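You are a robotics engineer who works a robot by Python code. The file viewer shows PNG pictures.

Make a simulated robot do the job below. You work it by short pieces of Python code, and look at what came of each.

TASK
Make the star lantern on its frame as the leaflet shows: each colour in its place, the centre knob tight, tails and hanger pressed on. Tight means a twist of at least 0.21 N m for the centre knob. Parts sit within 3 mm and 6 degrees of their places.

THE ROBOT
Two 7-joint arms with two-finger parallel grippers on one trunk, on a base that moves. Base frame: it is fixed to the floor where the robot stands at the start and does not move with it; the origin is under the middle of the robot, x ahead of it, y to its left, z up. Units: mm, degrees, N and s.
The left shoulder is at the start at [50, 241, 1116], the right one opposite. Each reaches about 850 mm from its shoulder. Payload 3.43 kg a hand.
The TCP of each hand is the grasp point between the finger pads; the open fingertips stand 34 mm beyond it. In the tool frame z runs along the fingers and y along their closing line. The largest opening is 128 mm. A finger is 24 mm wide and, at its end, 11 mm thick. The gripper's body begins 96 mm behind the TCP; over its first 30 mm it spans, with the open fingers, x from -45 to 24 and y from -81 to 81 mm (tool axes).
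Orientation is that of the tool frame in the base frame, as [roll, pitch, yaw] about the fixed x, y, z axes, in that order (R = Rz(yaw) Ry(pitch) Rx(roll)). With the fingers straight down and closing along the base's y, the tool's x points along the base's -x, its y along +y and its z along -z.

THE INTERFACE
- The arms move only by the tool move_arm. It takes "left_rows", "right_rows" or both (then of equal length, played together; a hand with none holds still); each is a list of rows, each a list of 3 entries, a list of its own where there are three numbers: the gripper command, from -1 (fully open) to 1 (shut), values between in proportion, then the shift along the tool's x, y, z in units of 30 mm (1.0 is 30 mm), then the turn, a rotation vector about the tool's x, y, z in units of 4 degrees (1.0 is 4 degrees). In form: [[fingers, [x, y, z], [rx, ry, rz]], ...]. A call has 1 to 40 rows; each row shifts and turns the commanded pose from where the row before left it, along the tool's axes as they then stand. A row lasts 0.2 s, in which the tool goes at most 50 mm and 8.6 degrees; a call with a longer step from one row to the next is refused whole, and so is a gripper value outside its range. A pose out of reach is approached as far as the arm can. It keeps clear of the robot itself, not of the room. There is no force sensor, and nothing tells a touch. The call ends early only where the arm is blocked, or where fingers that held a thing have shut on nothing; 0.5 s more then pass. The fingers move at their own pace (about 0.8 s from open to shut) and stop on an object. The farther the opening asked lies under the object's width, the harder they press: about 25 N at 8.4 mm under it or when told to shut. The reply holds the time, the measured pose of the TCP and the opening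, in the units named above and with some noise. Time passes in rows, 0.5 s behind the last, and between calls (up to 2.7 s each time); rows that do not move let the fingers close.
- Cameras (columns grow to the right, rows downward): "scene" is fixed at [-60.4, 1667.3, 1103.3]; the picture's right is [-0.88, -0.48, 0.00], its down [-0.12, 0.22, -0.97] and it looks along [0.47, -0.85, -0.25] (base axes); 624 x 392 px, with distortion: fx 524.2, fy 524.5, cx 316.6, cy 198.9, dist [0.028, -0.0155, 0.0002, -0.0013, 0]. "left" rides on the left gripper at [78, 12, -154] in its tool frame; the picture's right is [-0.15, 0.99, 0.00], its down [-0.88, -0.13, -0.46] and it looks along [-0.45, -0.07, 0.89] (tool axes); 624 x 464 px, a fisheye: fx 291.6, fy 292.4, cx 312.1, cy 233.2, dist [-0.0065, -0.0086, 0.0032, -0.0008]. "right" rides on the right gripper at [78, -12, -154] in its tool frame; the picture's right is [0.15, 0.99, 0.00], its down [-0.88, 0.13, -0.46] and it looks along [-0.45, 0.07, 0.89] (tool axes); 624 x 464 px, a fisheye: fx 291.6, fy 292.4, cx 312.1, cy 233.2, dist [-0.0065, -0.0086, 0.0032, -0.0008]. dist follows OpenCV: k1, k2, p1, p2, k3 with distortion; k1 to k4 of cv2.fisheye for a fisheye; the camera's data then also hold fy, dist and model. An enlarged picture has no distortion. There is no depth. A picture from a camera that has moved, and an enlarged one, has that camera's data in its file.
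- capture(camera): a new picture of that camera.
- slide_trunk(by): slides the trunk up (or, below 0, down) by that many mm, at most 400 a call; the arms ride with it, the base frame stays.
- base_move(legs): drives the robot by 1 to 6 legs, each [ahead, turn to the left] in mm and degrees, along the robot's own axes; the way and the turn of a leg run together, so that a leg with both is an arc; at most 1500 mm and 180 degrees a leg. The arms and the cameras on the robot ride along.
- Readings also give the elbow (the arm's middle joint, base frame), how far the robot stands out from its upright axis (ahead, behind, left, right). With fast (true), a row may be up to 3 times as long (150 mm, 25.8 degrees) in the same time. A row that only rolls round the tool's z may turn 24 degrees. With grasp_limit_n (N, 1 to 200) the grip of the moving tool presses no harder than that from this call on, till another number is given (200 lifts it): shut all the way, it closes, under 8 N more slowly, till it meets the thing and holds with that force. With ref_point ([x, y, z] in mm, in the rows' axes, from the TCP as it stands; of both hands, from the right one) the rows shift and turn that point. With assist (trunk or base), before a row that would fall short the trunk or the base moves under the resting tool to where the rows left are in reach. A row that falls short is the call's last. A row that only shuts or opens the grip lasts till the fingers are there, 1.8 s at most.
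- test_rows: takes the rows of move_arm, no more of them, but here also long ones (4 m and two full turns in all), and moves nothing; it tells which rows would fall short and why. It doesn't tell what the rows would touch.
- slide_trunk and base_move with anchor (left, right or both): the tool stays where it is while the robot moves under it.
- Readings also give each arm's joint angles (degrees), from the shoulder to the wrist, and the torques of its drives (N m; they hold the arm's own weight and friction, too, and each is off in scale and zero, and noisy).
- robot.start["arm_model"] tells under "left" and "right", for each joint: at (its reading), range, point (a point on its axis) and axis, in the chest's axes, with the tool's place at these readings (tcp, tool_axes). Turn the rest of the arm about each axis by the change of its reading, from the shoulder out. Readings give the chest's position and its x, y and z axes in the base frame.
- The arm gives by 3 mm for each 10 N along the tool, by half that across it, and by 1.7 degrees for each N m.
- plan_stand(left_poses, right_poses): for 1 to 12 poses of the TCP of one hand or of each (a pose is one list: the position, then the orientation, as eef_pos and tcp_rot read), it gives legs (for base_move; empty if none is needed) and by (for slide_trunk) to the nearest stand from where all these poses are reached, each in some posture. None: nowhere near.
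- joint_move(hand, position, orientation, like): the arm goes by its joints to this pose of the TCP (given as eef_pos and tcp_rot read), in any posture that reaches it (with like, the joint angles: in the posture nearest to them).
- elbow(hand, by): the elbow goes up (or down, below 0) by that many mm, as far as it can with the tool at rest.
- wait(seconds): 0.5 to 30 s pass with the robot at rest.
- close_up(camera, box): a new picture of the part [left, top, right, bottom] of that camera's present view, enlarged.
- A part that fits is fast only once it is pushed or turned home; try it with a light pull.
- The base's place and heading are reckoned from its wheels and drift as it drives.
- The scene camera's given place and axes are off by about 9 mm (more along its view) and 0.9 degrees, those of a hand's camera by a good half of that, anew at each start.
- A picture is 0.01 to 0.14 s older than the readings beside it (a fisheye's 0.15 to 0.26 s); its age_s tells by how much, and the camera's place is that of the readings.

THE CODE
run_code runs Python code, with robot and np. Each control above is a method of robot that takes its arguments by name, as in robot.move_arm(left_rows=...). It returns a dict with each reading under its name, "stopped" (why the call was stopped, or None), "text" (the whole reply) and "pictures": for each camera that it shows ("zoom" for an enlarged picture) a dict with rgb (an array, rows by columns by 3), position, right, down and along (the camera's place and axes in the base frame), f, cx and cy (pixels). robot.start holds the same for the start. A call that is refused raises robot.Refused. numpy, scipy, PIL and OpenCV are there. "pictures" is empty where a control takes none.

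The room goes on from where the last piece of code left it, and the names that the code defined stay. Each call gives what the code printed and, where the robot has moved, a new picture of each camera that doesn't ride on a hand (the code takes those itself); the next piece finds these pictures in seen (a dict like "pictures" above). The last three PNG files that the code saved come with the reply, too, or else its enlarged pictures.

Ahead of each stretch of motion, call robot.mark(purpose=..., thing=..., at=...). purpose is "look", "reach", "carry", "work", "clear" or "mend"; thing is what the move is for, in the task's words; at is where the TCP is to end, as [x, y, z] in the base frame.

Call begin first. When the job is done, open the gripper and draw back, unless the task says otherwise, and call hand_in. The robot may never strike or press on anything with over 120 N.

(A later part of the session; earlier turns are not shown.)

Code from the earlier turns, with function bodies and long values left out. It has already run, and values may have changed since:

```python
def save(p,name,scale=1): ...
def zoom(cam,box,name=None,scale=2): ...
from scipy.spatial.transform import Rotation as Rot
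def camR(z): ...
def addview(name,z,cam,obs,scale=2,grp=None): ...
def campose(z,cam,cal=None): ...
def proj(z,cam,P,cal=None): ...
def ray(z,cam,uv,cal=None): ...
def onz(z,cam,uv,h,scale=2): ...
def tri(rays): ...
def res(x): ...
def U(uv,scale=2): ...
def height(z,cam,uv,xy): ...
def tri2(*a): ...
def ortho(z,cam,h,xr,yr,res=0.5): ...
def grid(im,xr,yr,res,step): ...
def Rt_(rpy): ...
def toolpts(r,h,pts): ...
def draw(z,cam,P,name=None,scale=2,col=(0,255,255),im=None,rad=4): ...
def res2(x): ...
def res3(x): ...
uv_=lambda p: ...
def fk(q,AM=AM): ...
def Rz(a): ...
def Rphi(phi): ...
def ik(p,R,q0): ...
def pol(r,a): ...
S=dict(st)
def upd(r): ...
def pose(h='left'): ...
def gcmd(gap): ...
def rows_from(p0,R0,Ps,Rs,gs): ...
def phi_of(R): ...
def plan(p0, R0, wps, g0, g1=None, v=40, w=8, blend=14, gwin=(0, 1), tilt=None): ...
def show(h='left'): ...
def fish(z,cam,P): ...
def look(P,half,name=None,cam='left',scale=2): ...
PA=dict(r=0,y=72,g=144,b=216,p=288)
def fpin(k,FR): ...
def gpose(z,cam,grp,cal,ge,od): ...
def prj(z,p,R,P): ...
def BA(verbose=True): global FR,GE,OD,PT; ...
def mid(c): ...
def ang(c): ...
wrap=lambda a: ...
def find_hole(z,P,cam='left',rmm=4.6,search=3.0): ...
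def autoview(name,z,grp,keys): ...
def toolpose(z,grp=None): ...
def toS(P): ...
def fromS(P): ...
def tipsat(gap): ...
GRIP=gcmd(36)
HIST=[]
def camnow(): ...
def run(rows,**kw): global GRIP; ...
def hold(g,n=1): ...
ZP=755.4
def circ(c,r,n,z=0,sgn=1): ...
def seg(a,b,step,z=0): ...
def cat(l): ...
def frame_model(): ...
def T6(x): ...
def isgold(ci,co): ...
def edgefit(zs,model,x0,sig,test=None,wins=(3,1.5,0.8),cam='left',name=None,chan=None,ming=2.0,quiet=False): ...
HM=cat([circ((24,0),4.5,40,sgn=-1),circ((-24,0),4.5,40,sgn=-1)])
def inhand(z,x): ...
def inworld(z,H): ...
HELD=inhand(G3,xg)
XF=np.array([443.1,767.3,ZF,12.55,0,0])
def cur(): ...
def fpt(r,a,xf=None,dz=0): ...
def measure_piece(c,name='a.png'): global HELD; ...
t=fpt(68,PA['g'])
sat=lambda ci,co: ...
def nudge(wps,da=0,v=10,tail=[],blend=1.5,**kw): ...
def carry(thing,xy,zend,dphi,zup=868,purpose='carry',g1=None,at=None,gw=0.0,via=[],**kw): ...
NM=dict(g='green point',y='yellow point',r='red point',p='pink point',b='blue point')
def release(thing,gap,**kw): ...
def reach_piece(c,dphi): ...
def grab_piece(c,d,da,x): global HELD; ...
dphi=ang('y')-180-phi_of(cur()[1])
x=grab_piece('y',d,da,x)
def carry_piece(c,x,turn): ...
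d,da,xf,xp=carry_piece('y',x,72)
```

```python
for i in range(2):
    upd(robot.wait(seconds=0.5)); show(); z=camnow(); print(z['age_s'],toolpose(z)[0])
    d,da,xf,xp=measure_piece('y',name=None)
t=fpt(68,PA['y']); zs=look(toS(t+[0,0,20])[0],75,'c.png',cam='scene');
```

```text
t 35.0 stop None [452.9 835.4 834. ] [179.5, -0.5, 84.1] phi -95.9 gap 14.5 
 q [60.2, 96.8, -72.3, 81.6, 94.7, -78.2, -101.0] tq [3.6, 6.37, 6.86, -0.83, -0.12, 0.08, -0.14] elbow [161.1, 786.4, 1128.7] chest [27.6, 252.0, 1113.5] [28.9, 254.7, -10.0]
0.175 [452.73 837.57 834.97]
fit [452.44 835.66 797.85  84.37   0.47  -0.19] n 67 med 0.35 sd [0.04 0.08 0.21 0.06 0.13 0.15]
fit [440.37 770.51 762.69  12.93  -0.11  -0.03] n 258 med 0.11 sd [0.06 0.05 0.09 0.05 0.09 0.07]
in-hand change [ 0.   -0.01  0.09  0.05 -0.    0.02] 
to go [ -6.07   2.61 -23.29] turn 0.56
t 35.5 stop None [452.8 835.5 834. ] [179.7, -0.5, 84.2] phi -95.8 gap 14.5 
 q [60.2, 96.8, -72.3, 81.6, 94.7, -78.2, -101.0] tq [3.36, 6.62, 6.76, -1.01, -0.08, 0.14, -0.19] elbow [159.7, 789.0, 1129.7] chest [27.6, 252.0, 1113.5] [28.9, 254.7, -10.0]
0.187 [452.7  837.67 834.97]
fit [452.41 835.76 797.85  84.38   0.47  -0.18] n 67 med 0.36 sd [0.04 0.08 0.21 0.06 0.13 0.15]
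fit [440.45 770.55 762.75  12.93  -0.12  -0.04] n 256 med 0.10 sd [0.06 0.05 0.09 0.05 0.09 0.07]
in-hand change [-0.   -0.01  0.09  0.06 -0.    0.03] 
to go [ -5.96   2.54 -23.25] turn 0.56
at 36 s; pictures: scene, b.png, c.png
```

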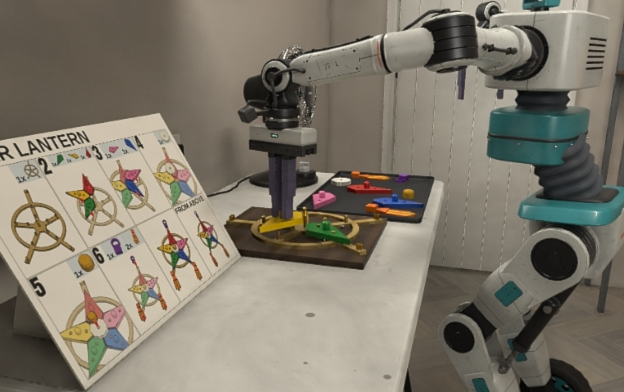

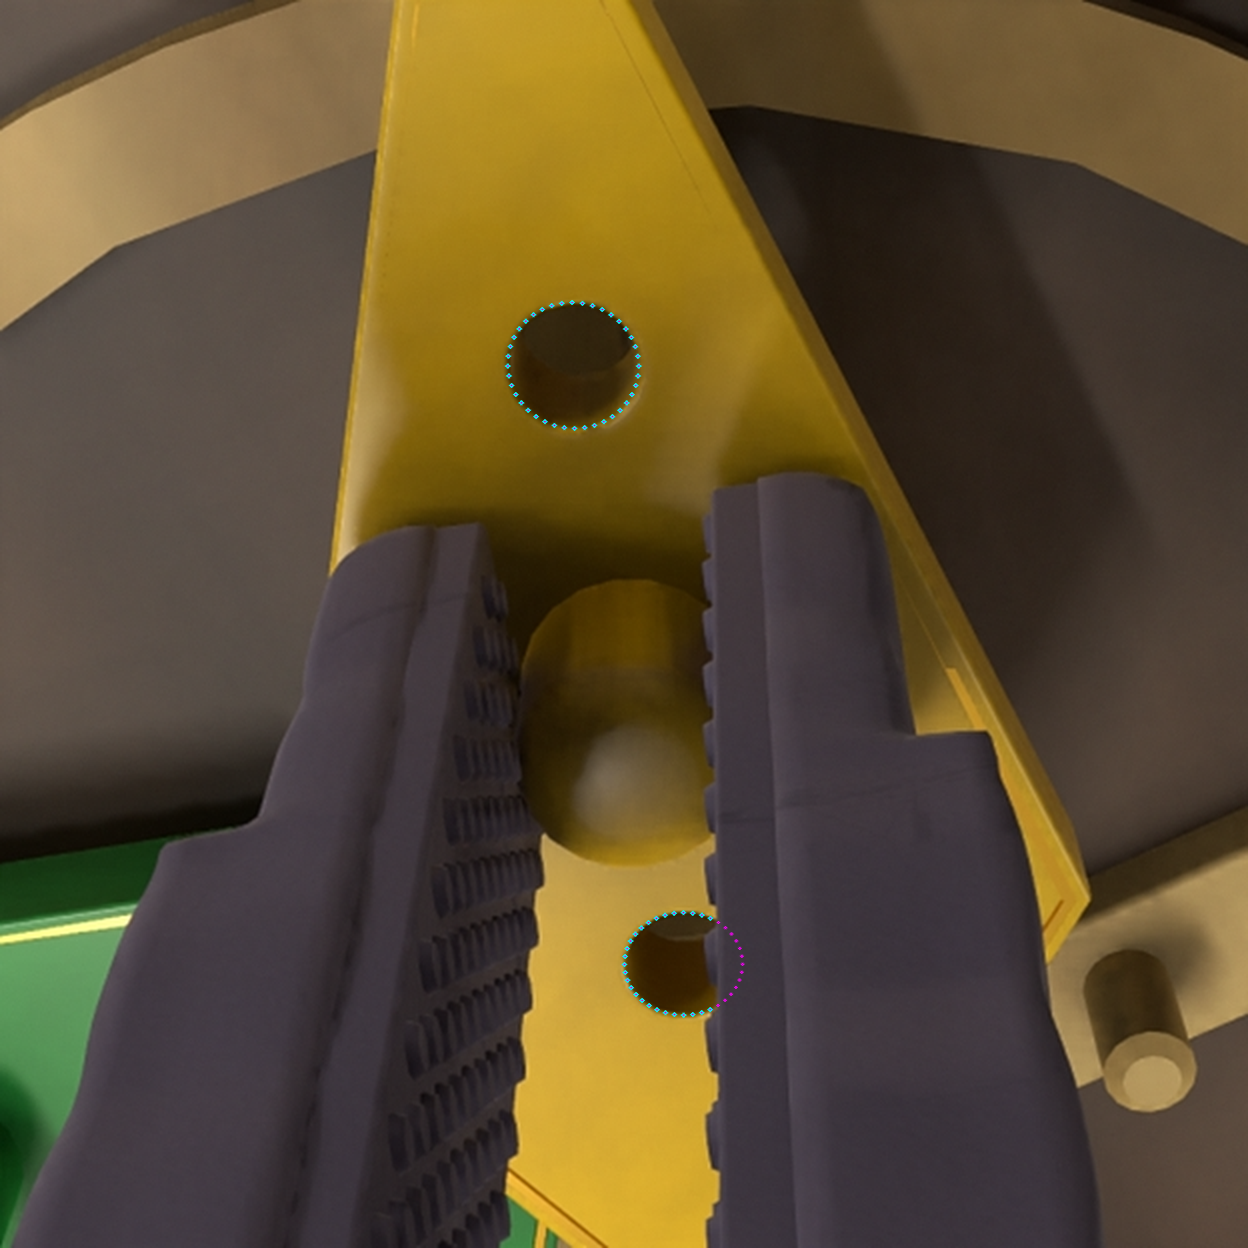

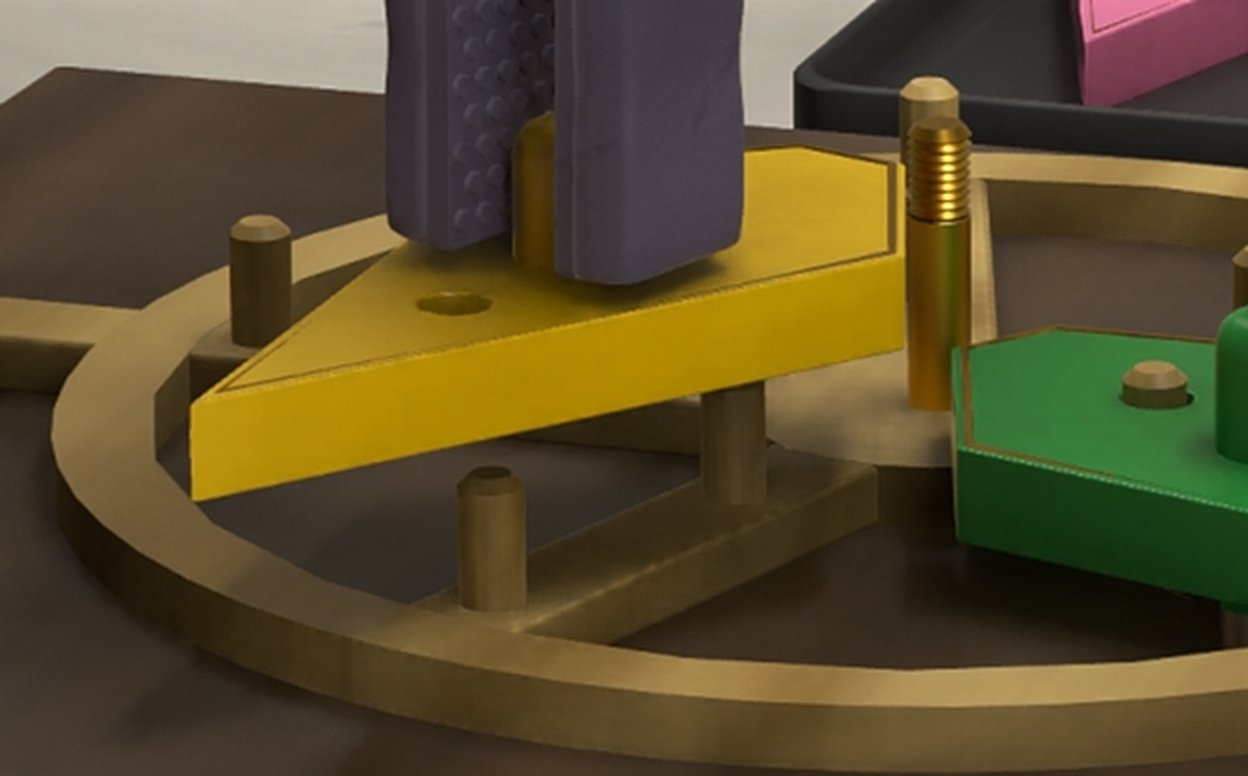

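```python
CMD=[np.array([448.5,837.6,830.7]),Rphi(-95.3)]
def run(rows,settle=True,**kw):
    global GRIP
    t=robot.test_rows(left_rows=rows)
    if 'every row is in reach' not in t['text']: raise RuntimeError(t['text'])
    r=upd(robot.move_arm(left_rows=rows,**kw)); GRIP=rows[-1][0]
    for g_,s_,w_ in rows:
        CMD[0]=CMD[0]+CMD[1]@np.array(s_)*30; CMD[1]=CMD[1]@Rot.from_rotvec(np.radians(np.array(w_)*4)).as_matrix()
    if r['stopped']: show(); raise RuntimeError(r['text'])
    if settle: upd(robot.wait(seconds=0.5))
    show(); tp,tR=cur(); print(' cur',tp,'CMD',CMD[0],'err',tp-CMD[0],np.degrees(Rot.from_matrix(tR@CMD[1].T).as_rotvec())); HIST.append((tp,tR,list(CMD),S['left_joint angles'],S['chest position']))
    return r
nudge([[-4.5,2.1,-2.5]],0.2)
d,da,xf,xp=measure_piece('y',name=None)
zs=look(toS(t+[0,0,20])[0],75,'c.png',cam='scene');
```

```text
t 36.9 stop None [449.8 839.  831.8] [-180.0, -0.5, 84.5] phi -95.5 gap 14.5 
 q [59.7, 97.2, -72.8, 81.6, 95.2, -77.7, -101.1] tq [3.59, 6.33, 6.68, -0.48, -0.11, 0.1, -0.14] elbow [161.3, 787.9, 1129.6] chest [27.6, 252.0, 1113.5] [28.9, 254.7, -10.0]
 cur [448.31 838.66 831.86] CMD [443.97 839.65 828.21] err [ 4.34 -0.99  3.65] [ 0.42 -0.05 -0.26]
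fit [446.34 836.34 794.78  84.76   0.36   0.13] n 67 med 0.36 sd [0.04 0.09 0.21 0.06 0.13 0.15]
fit [439.06 768.92 762.96  13.04  -0.15  -0.06] n 268 med 0.11 sd [0.06 0.05 0.09 0.05 0.09 0.08]
in-hand change [-0.01 -0.01  0.06  0.    0.    0.02] 
to go [ -1.4    0.36 -19.98] turn 0.28
at 37 s; pictures: scene, b.png, c.png
```

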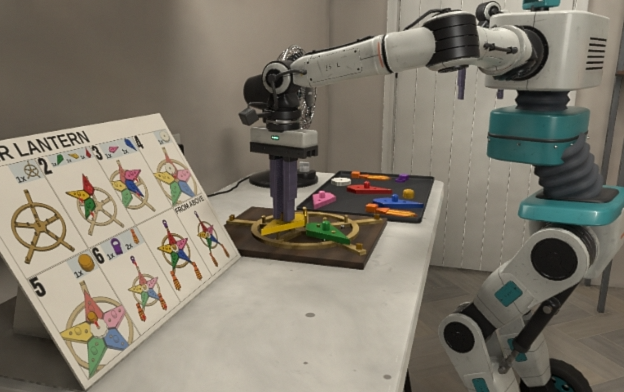

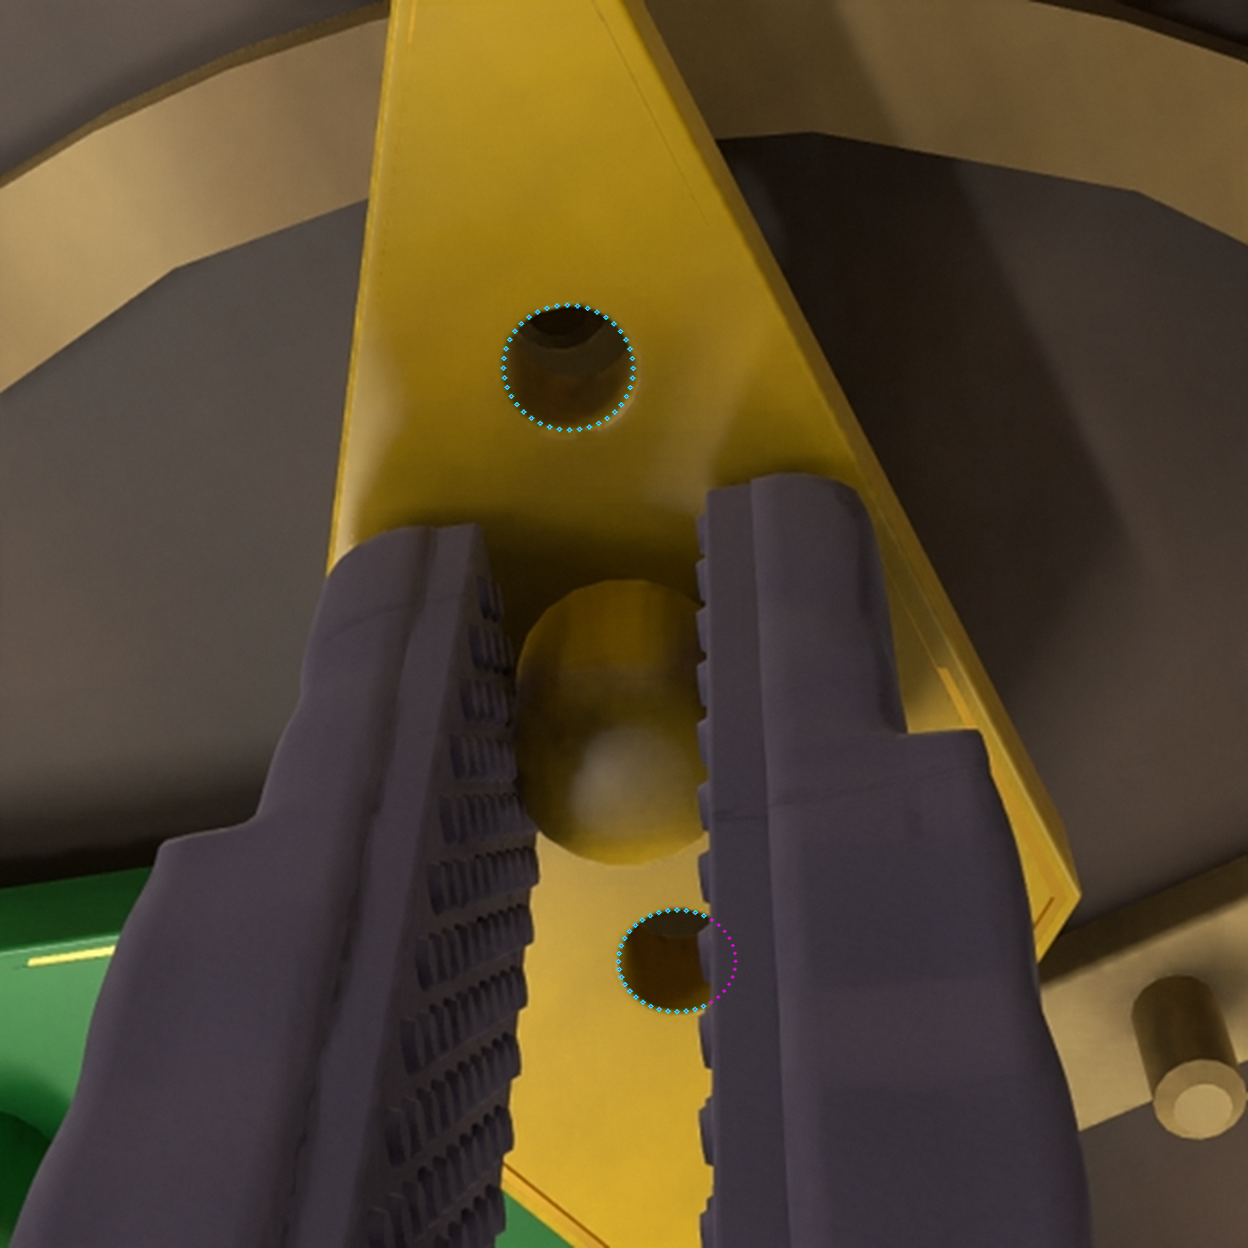

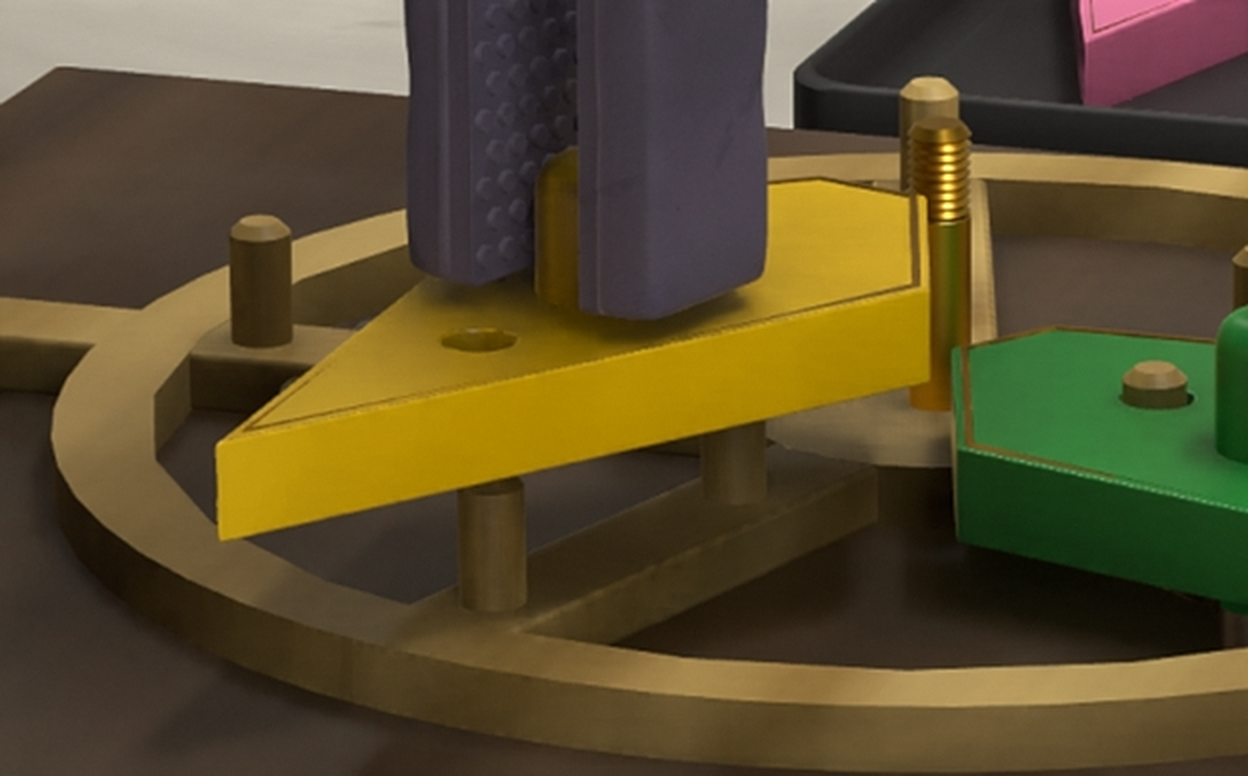

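```python
def seat(c,d,da):
    nudge([[d[0],d[1],min(0,d[2]+16+2)],[d[0],d[1],d[2]+0.1]],da,v=7)
    r=measure_piece(c,name=None); look(toS(fpt(68,PA[c])+[0,0,20])[0],75,'c.png',cam='scene'); return r
d,da,xf,xp=seat('y',d,da)
```

```text
t 38.8 stop None [445.5 840.6 812. ] [-179.9, -0.4, 85.0] phi -95.0 gap 14.5 
 q [58.1, 96.7, -74.9, 81.0, 96.0, -74.1, -101.1] tq [3.32, 6.33, 6.58, -1.31, -0.18, 0.13, -0.12] elbow [159.9, 787.8, 1126.1] chest [27.6, 252.0, 1113.5] [28.9, 254.7, -10.0]
 cur [445.48 839.84 812.15] CMD [442.55 839.89 808.33] err [ 2.94 -0.05  3.82] [ 0.31 -0.01 -0.16]
fit [444.93 836.94 775.02  85.07   0.28   0.11] n 44 med 0.55 sd [0.04 0.09 0.22 0.07 0.13 0.15]
fit [439.29 768.88 763.05  12.85  -0.14  -0.02] n 244 med 0.20 sd [0.06 0.05 0.09 0.05 0.11 0.08]
in-hand change [-0.09 -0.06 -0.08  0.06  0.06  0.03] 
to go [ 0.47 -0.31 -0.13] turn -0.22
at 39 s; pictures: scene, b.png, c.png
```

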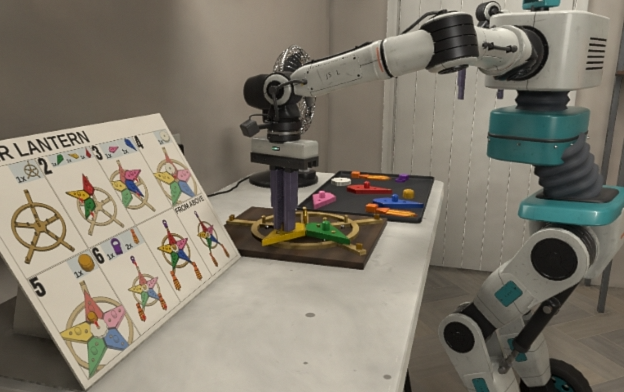

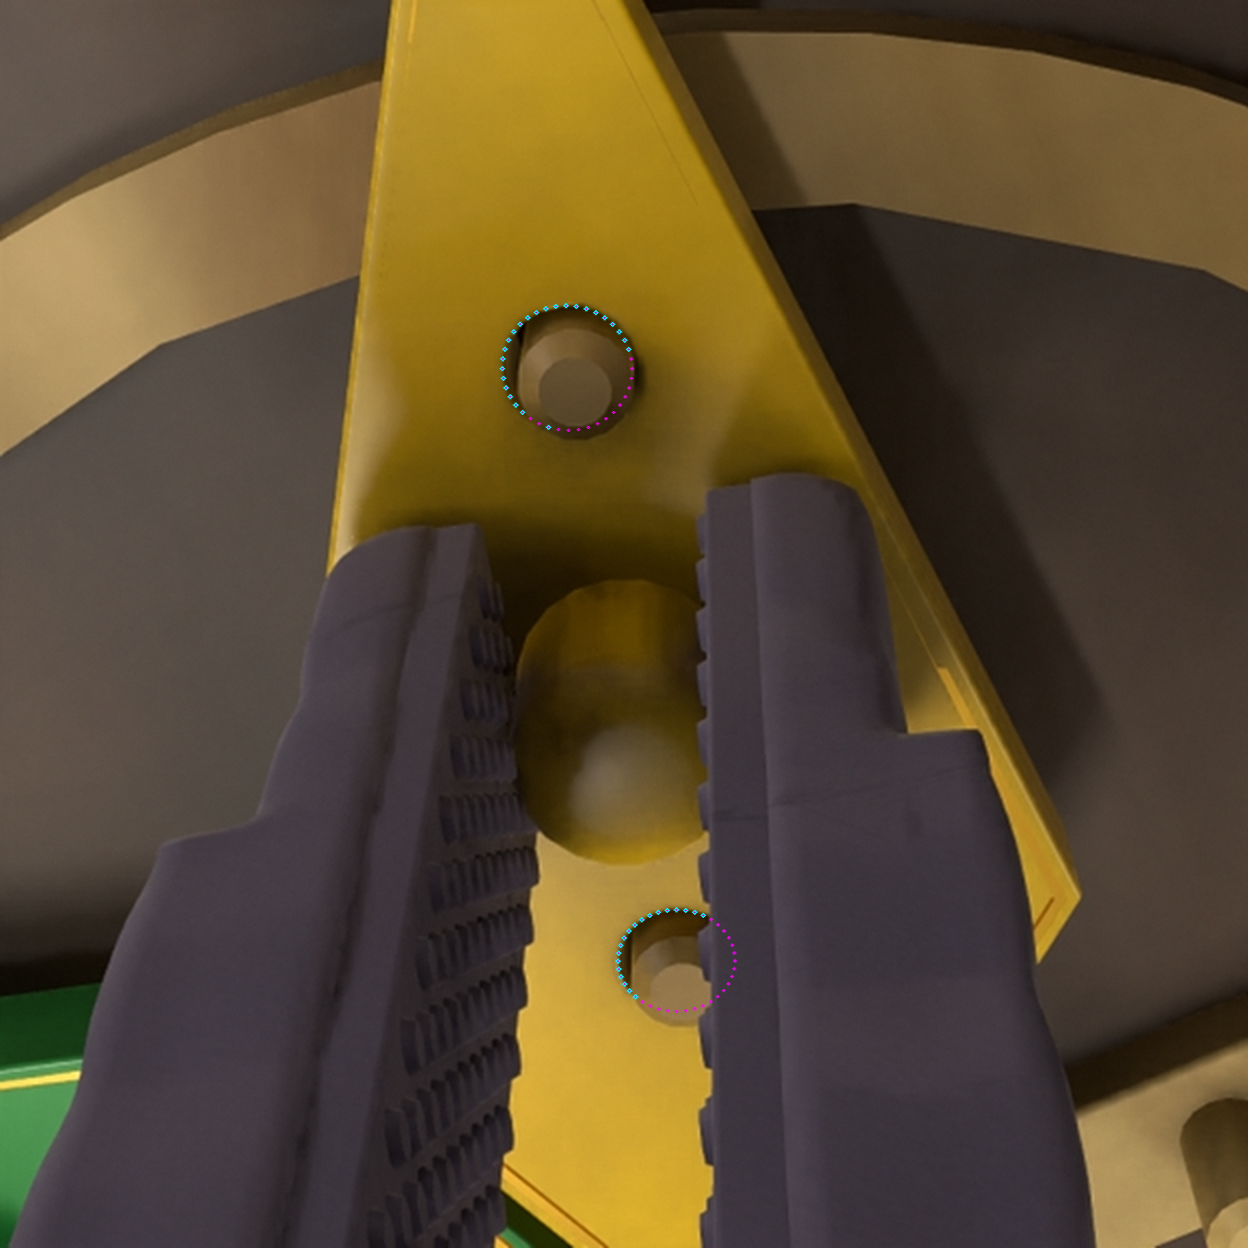

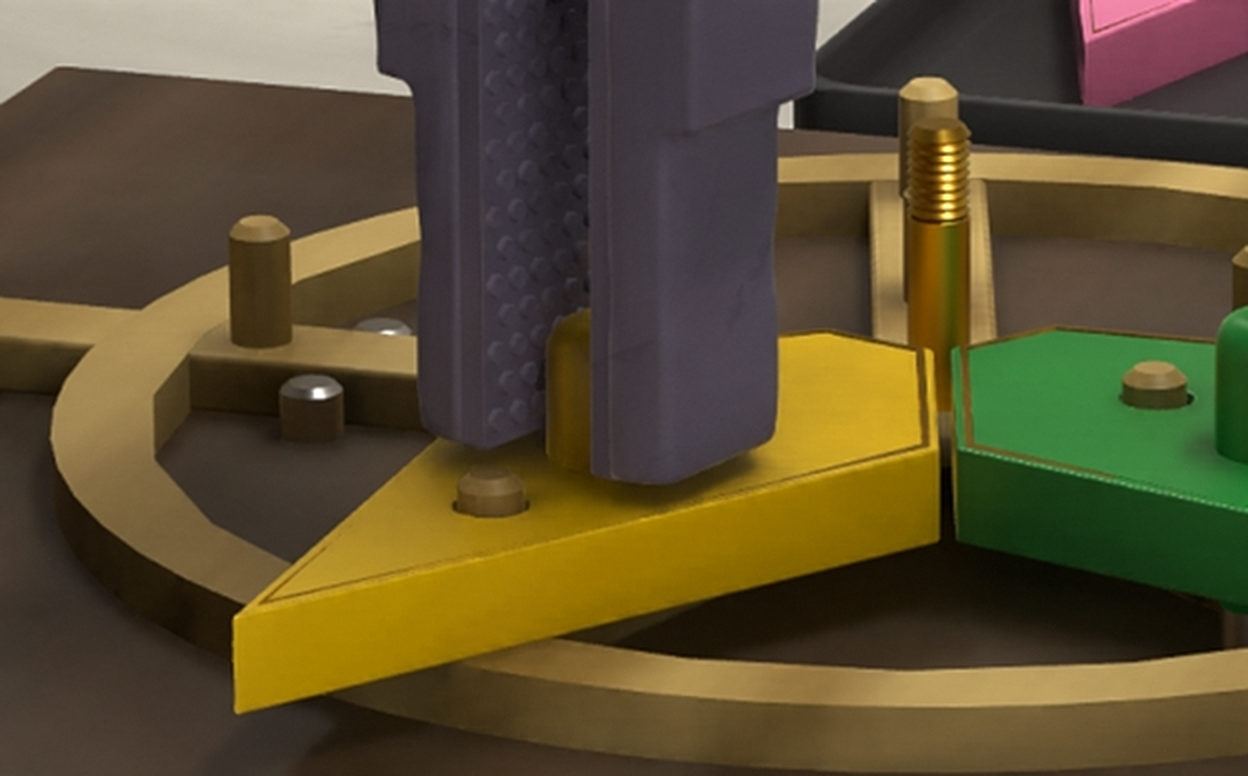

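```python
def carry(thing,xy,zend,dphi,zup=868,purpose='carry',g1=None,at=None,gw=0.0,via=[],**kw):
    p,R=cur(); wps=[]; CMD[0],CMD[1]=p,R
    if zup-p[2]>3: wps.append((p[0],p[1],zup,0))
    wps+=via+[(xy[0],xy[1],zup,dphi),(xy[0],xy[1],zend,dphi)]
    rows=plan(p,R,wps,GRIP,g1,gwin=(gw,1),v=40,w=8.4)
    robot.mark(purpose=purpose,thing=thing,at=[float(x) for x in (at if at is not None else (xy[0],xy[1],zend))]); print('rows',len(rows))
    return run(rows,**kw)
def release(thing,gap,**kw):
    robot.mark(purpose='clear',thing=thing,at=[float(x) for x in pose()[0]]); return run(hold(gcmd(gap)),settle=False,**kw)
def grab_piece(c,d,da,x):
    global HELD
    assert np.hypot(*d[:2])<6.5 and abs(da)<4 and -22<d[2]<-10
    p,R=toolpose(camnow())
    run(plan(p,R,[(p[0]+d[0],p[1]+d[1],p[2]+d[2]*.6,da),(*(p+d),da)],GRIP,v=12,blend=3)+hold(GRIP)+hold(1),settle=False)
    z=look(x[:3],55); x=edgefit([z],HM,x,[5,5,.7,3,.15,.15],sat,wins=(4,3,1.5,.6),name='b.png',ming=1); HELD=inhand(z,x); print(HELD[1])
    assert 13<S['left_finger_gap']<17 and np.hypot(*HELD[1][:2])<4
    return x
XF[:4]=[440,769,762.5,12.85]
release(NM['y'],36)
d,da,x=reach_piece('r',ang('r')-phi_of(cur()[1]))
ZR=dict(w=look([585,306,755],45),t=look([560,205,750],60),n=look([357,359,755],30),all=camnow())
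x=grab_piece('r',d,da,x)
d,da,xf,xp=carry_piece('r',x,180)
```

```text
t 39.5 stop None [445.5 840.6 811.9] [-179.9, -0.4, 85.0] phi -95.0 gap 36.5 
 q [58.1, 96.7, -74.9, 81.0, 96.0, -74.1, -101.1] tq [3.41, 6.97, 6.28, -0.68, -0.13, 0.07, -0.12] elbow [159.9, 787.8, 1126.1] chest [27.6, 252.0, 1113.5] [28.9, 254.7, -10.0]
 cur [445.48 839.84 812.1 ] CMD [442.55 839.89 808.33] err [ 2.93 -0.05  3.77] [ 0.31 -0.01 -0.16]
rows 16
t 43.7 stop None [478.2 363.4 810.4] [179.7, -0.1, 10.5] phi -169.5 gap 36.5 
 q [68.7, 44.9, -76.8, 109.6, 75.2, -92.6, -96.9] tq [10.87, 0.71, 6.22, 1.67, -0.1, 0.07, -0.15] elbow [370.1, 645.1, 1034.8] chest [27.3, 251.6, 1116.4] [28.9, 254.7, -10.0]
 cur [477.74 363.22 810.28] CMD [478.87 364.07 808.  ] err [-1.13 -0.85  2.28] [-0.3  -0.21 -0.24]
fit [ 477.73  364.65  755.42 -169.09    0.03   -0.06] n 80 med 0.34 sd [0.13 0.03 0.34 0.07 0.2  0.19]
to go [  0.45   1.6  -18.44] 0.19949336201111123
t 45.4 stop None [479.2 366.7 789.4] [-179.9, 0.1, 11.1] phi -168.9 gap 14.5 
 q [66.8, 44.7, -78.0, 108.4, 73.2, -90.9, -97.1] tq [10.95, -0.01, 6.14, 1.47, -0.16, -0.04, -0.1] elbow [365.9, 646.5, 1025.5] chest [27.2, 251.6, 1116.4] [28.9, 254.7, -10.0]
 cur [478.18 366.31 789.64] CMD [479.23 365.78 789.56] err [-1.05  0.53  0.07] [-0.26 -0.14  0.11]
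fit [ 477.35  366.27  755.24 -168.21    0.03   -0.07] n 70 med 0.17 sd [0.12 0.03 0.29 0.08 0.15 0.14]
[ 0.32 -0.25 34.63]
dphi 181.05916584568715
rows 26
t 51.6 stop None [507.7 782.8 830. ] [179.8, 0.3, -168.1] phi 11.9 gap 14.5 
 q [58.9, 85.8, -65.5, 79.5, 88.8, -83.0, 15.0] tq [6.39, 5.62, 6.43, -0.16, -0.09, 0.11, -0.16] elbow [209.4, 776.5, 1102.0] chest [27.3, 251.6, 1116.2] [28.9, 254.7, -10.0]
 cur [508.67 782.63 829.79] CMD [506.55 784.44 829.63] err [ 2.12 -1.8   0.16] [ 0.27 -0.22 -0.3 ]
fit [509.51 782.35 794.97  12.35   0.29   0.04] n 60 med 0.29 sd [0.09 0.03 0.21 0.07 0.15 0.13]
fit [440.97 769.13 761.93  12.8    0.02  -0.06] n 286 med 0.18 sd [0.1  0.06 0.06 0.06 0.08 0.11]
in-hand change [ 0.01  0.03  0.02 -0.16 -0.01  0.03] 
to go [ -2.24   1.85 -20.96] turn 0.45
at 52 s; pictures: scene, b.png, a.png, c.png
```

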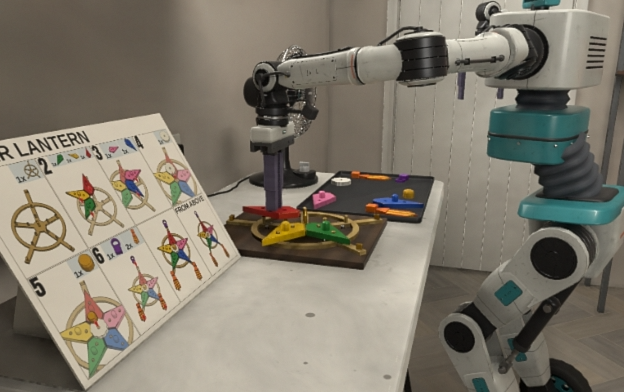

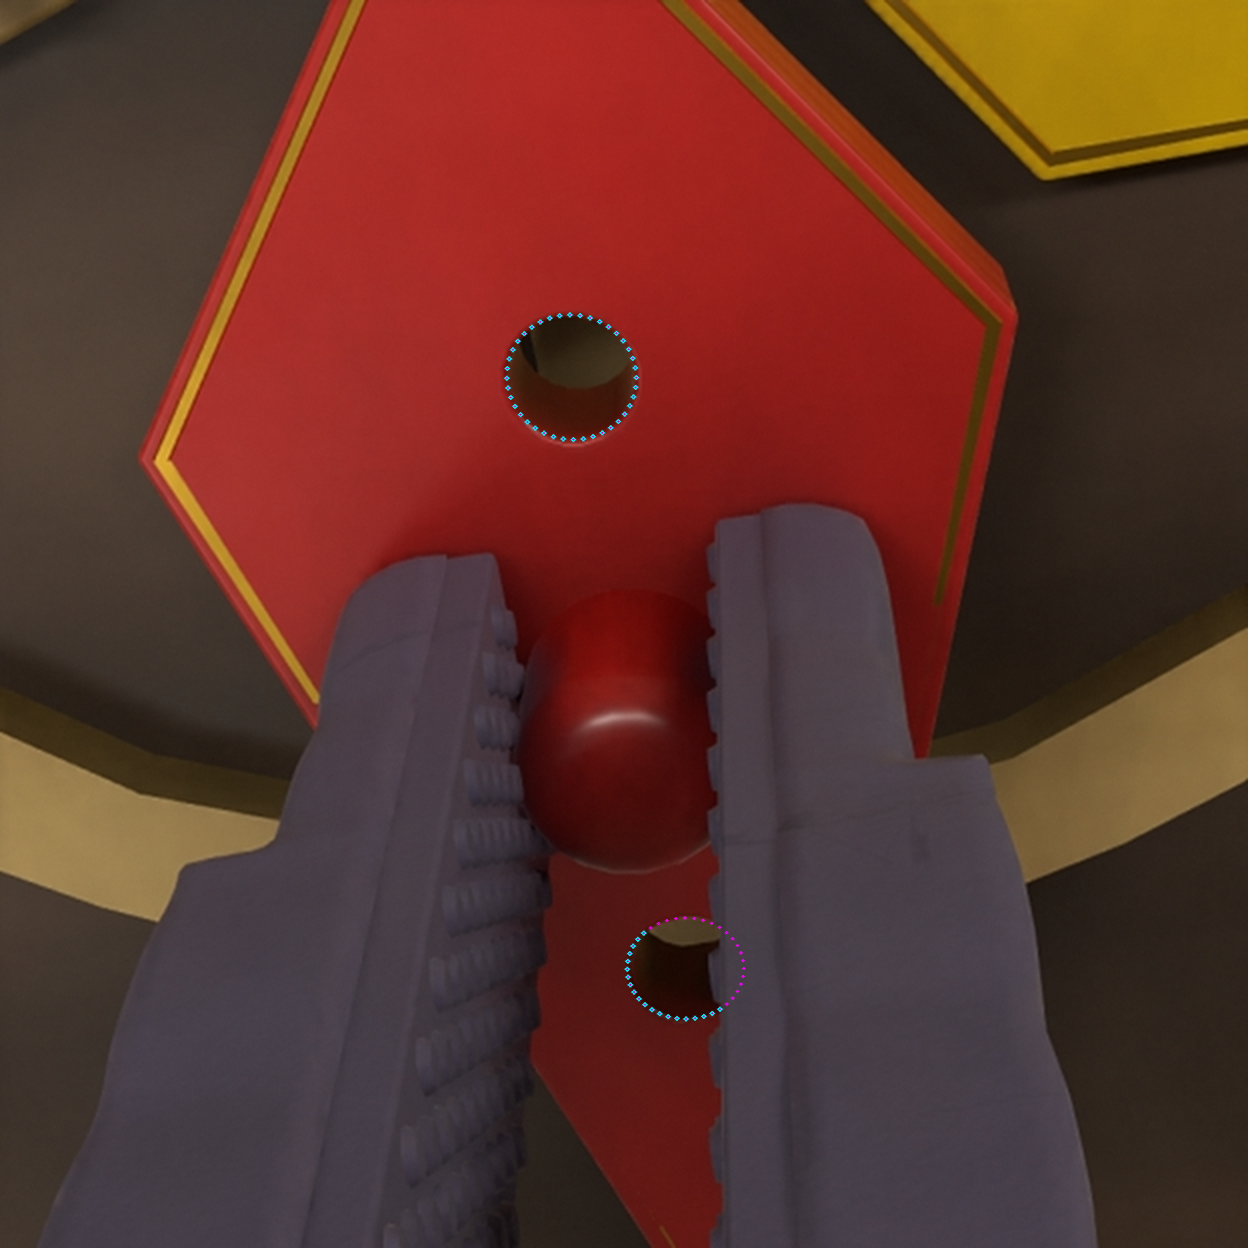

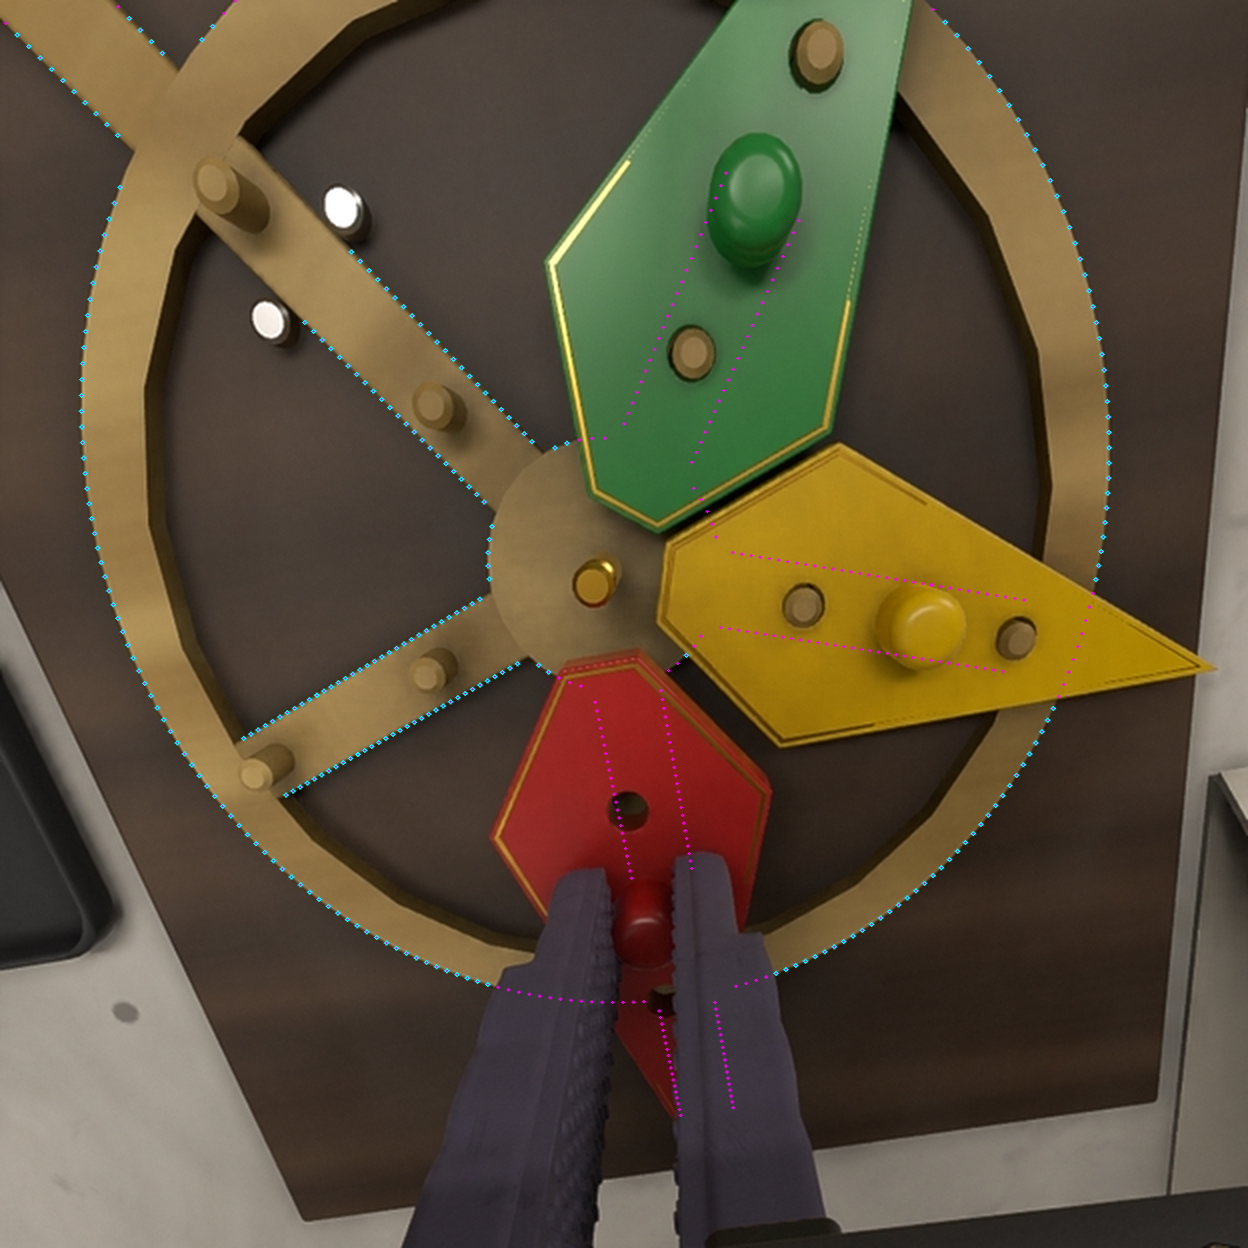

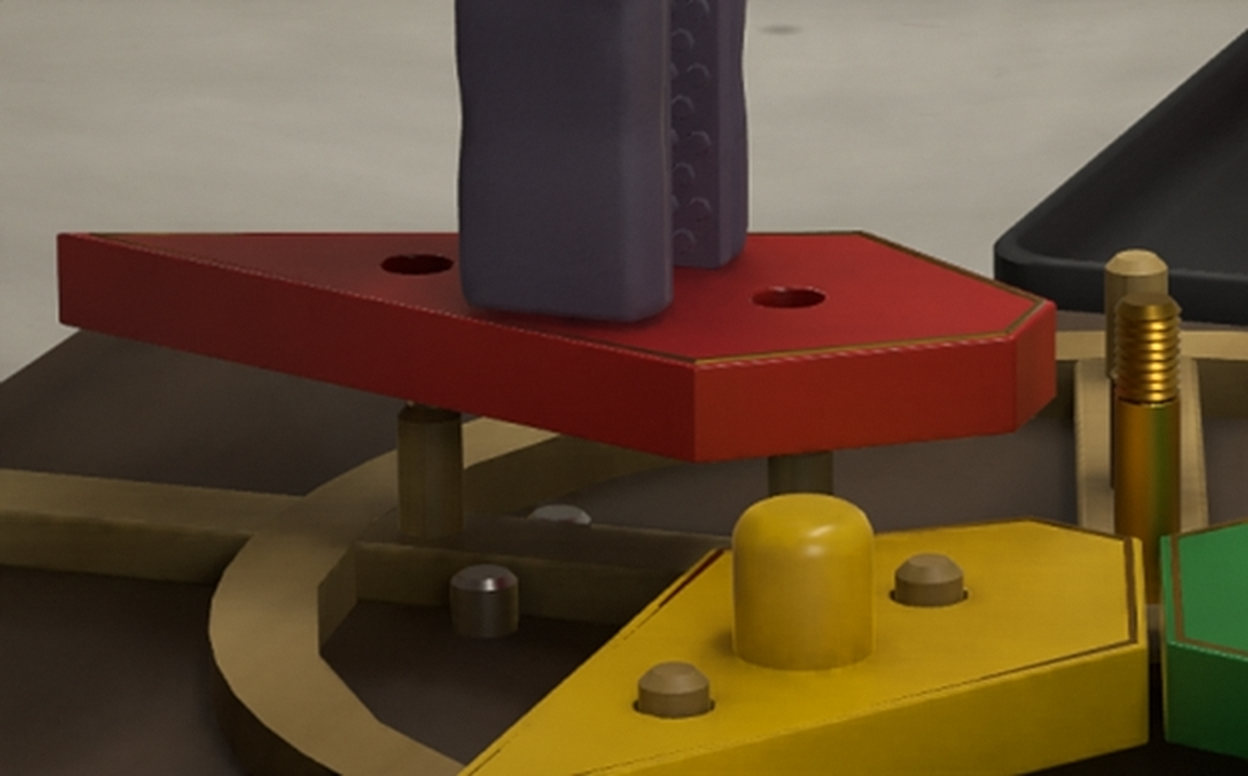

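```python
def place(c,d,da):
    for i in range(2):
        if np.hypot(*d[:2])<1.5: break
        nudge([[d[0]*.9,d[1]*.9,min(0,d[2]+16+2.5)]],da*.8); d,da,xf,xp=measure_piece(c,name=None)
    assert np.hypot(*d[:2])<1.5
    return seat(c,d,da)
d,da,xf,xp=place('r',d,da)
```

```text
t 52.7 stop None [508.1 783.8 828.7] [179.8, 0.2, -167.6] phi 12.4 gap 14.5 
 q [58.7, 86.0, -65.6, 79.3, 88.9, -82.7, 15.2] tq [5.82, 6.29, 6.61, -0.02, -0.08, 0.09, -0.13] elbow [208.7, 777.6, 1102.5] chest [27.3, 251.6, 1116.2] [28.9, 254.7, -10.0]
 cur [507.84 783.6  829.01] CMD [504.52 786.08 827.18] err [ 3.32 -2.48  1.84] [ 0.25 -0.15 -0.14]
fit [507.43 783.27 794.72  12.89   0.28   0.1 ] n 60 med 0.33 sd [0.09 0.03 0.21 0.07 0.15 0.13]
fit [439.53 768.39 762.87  12.91   0.01  -0.07] n 282 med 0.17 sd [0.1  0.06 0.06 0.06 0.08 0.11]
in-hand change [ 0.02  0.04  0.03 -0.16 -0.01  0.04] 
to go [ -1.63   0.31 -19.77] turn 0.02
t 53.7 stop None [506.5 784.9 827.5] [179.8, 0.2, -167.6] phi 12.4 gap 14.5 
 q [58.4, 86.2, -65.7, 79.5, 89.1, -82.4, 15.2] tq [5.88, 5.31, 6.82, -0.1, -0.11, 0.06, -0.17] elbow [208.7, 779.2, 1102.8] chest [27.3, 251.6, 1116.2] [28.9, 254.7, -10.0]
 cur [506.12 785.17 827.26] CMD [503.05 786.35 825.91] err [ 3.07 -1.18  1.35] [ 0.3  -0.14 -0.15]
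fit [505.59 785.38 792.42  12.93   0.37   0.11] n 60 med 0.32 sd [0.09 0.03 0.21 0.07 0.15 0.13]
fit [439.15 769.98 761.68  12.9    0.08  -0.06] n 281 med 0.13 sd [0.09 0.06 0.06 0.06 0.07 0.11]
in-hand change [ 0.02  0.04  0.04 -0.14 -0.01  0.04] 
to go [ -0.17  -0.23 -18.65] turn -0.03
t 55.4 stop None [506.9 784.7 809.3] [179.8, 0.1, -167.7] phi 12.3 gap 14.5 
 q [56.6, 85.5, -66.7, 78.7, 89.3, -79.6, 15.0] tq [5.11, 6.29, 5.84, -0.1, 0.06, 0.04, -0.13] elbow [212.1, 776.6, 1098.7] chest [27.2, 251.5, 1116.3] [28.9, 254.7, -10.0]
 cur [506.39 784.81 809.09] CMD [502.83 786.01 807.36] err [ 3.55 -1.2   1.73] [ 0.25 -0.04 -0.15]
fit [505.41 784.77 774.4   12.87   0.29   0.24] n 44 med 0.81 sd [0.09 0.05 0.22 0.13 0.15 0.13]
fit [439.21 769.32 761.93  12.97   0.04  -0.01] n 287 med 0.11 sd [0.09 0.06 0.06 0.06 0.07 0.1 ]
in-hand change [-0.22 -0.    0.17 -0.24 -0.01  0.07] 
to go [ 0.06 -0.19 -0.45] turn 0.10
at 55 s; pictures: scene, b.png, c.png
```

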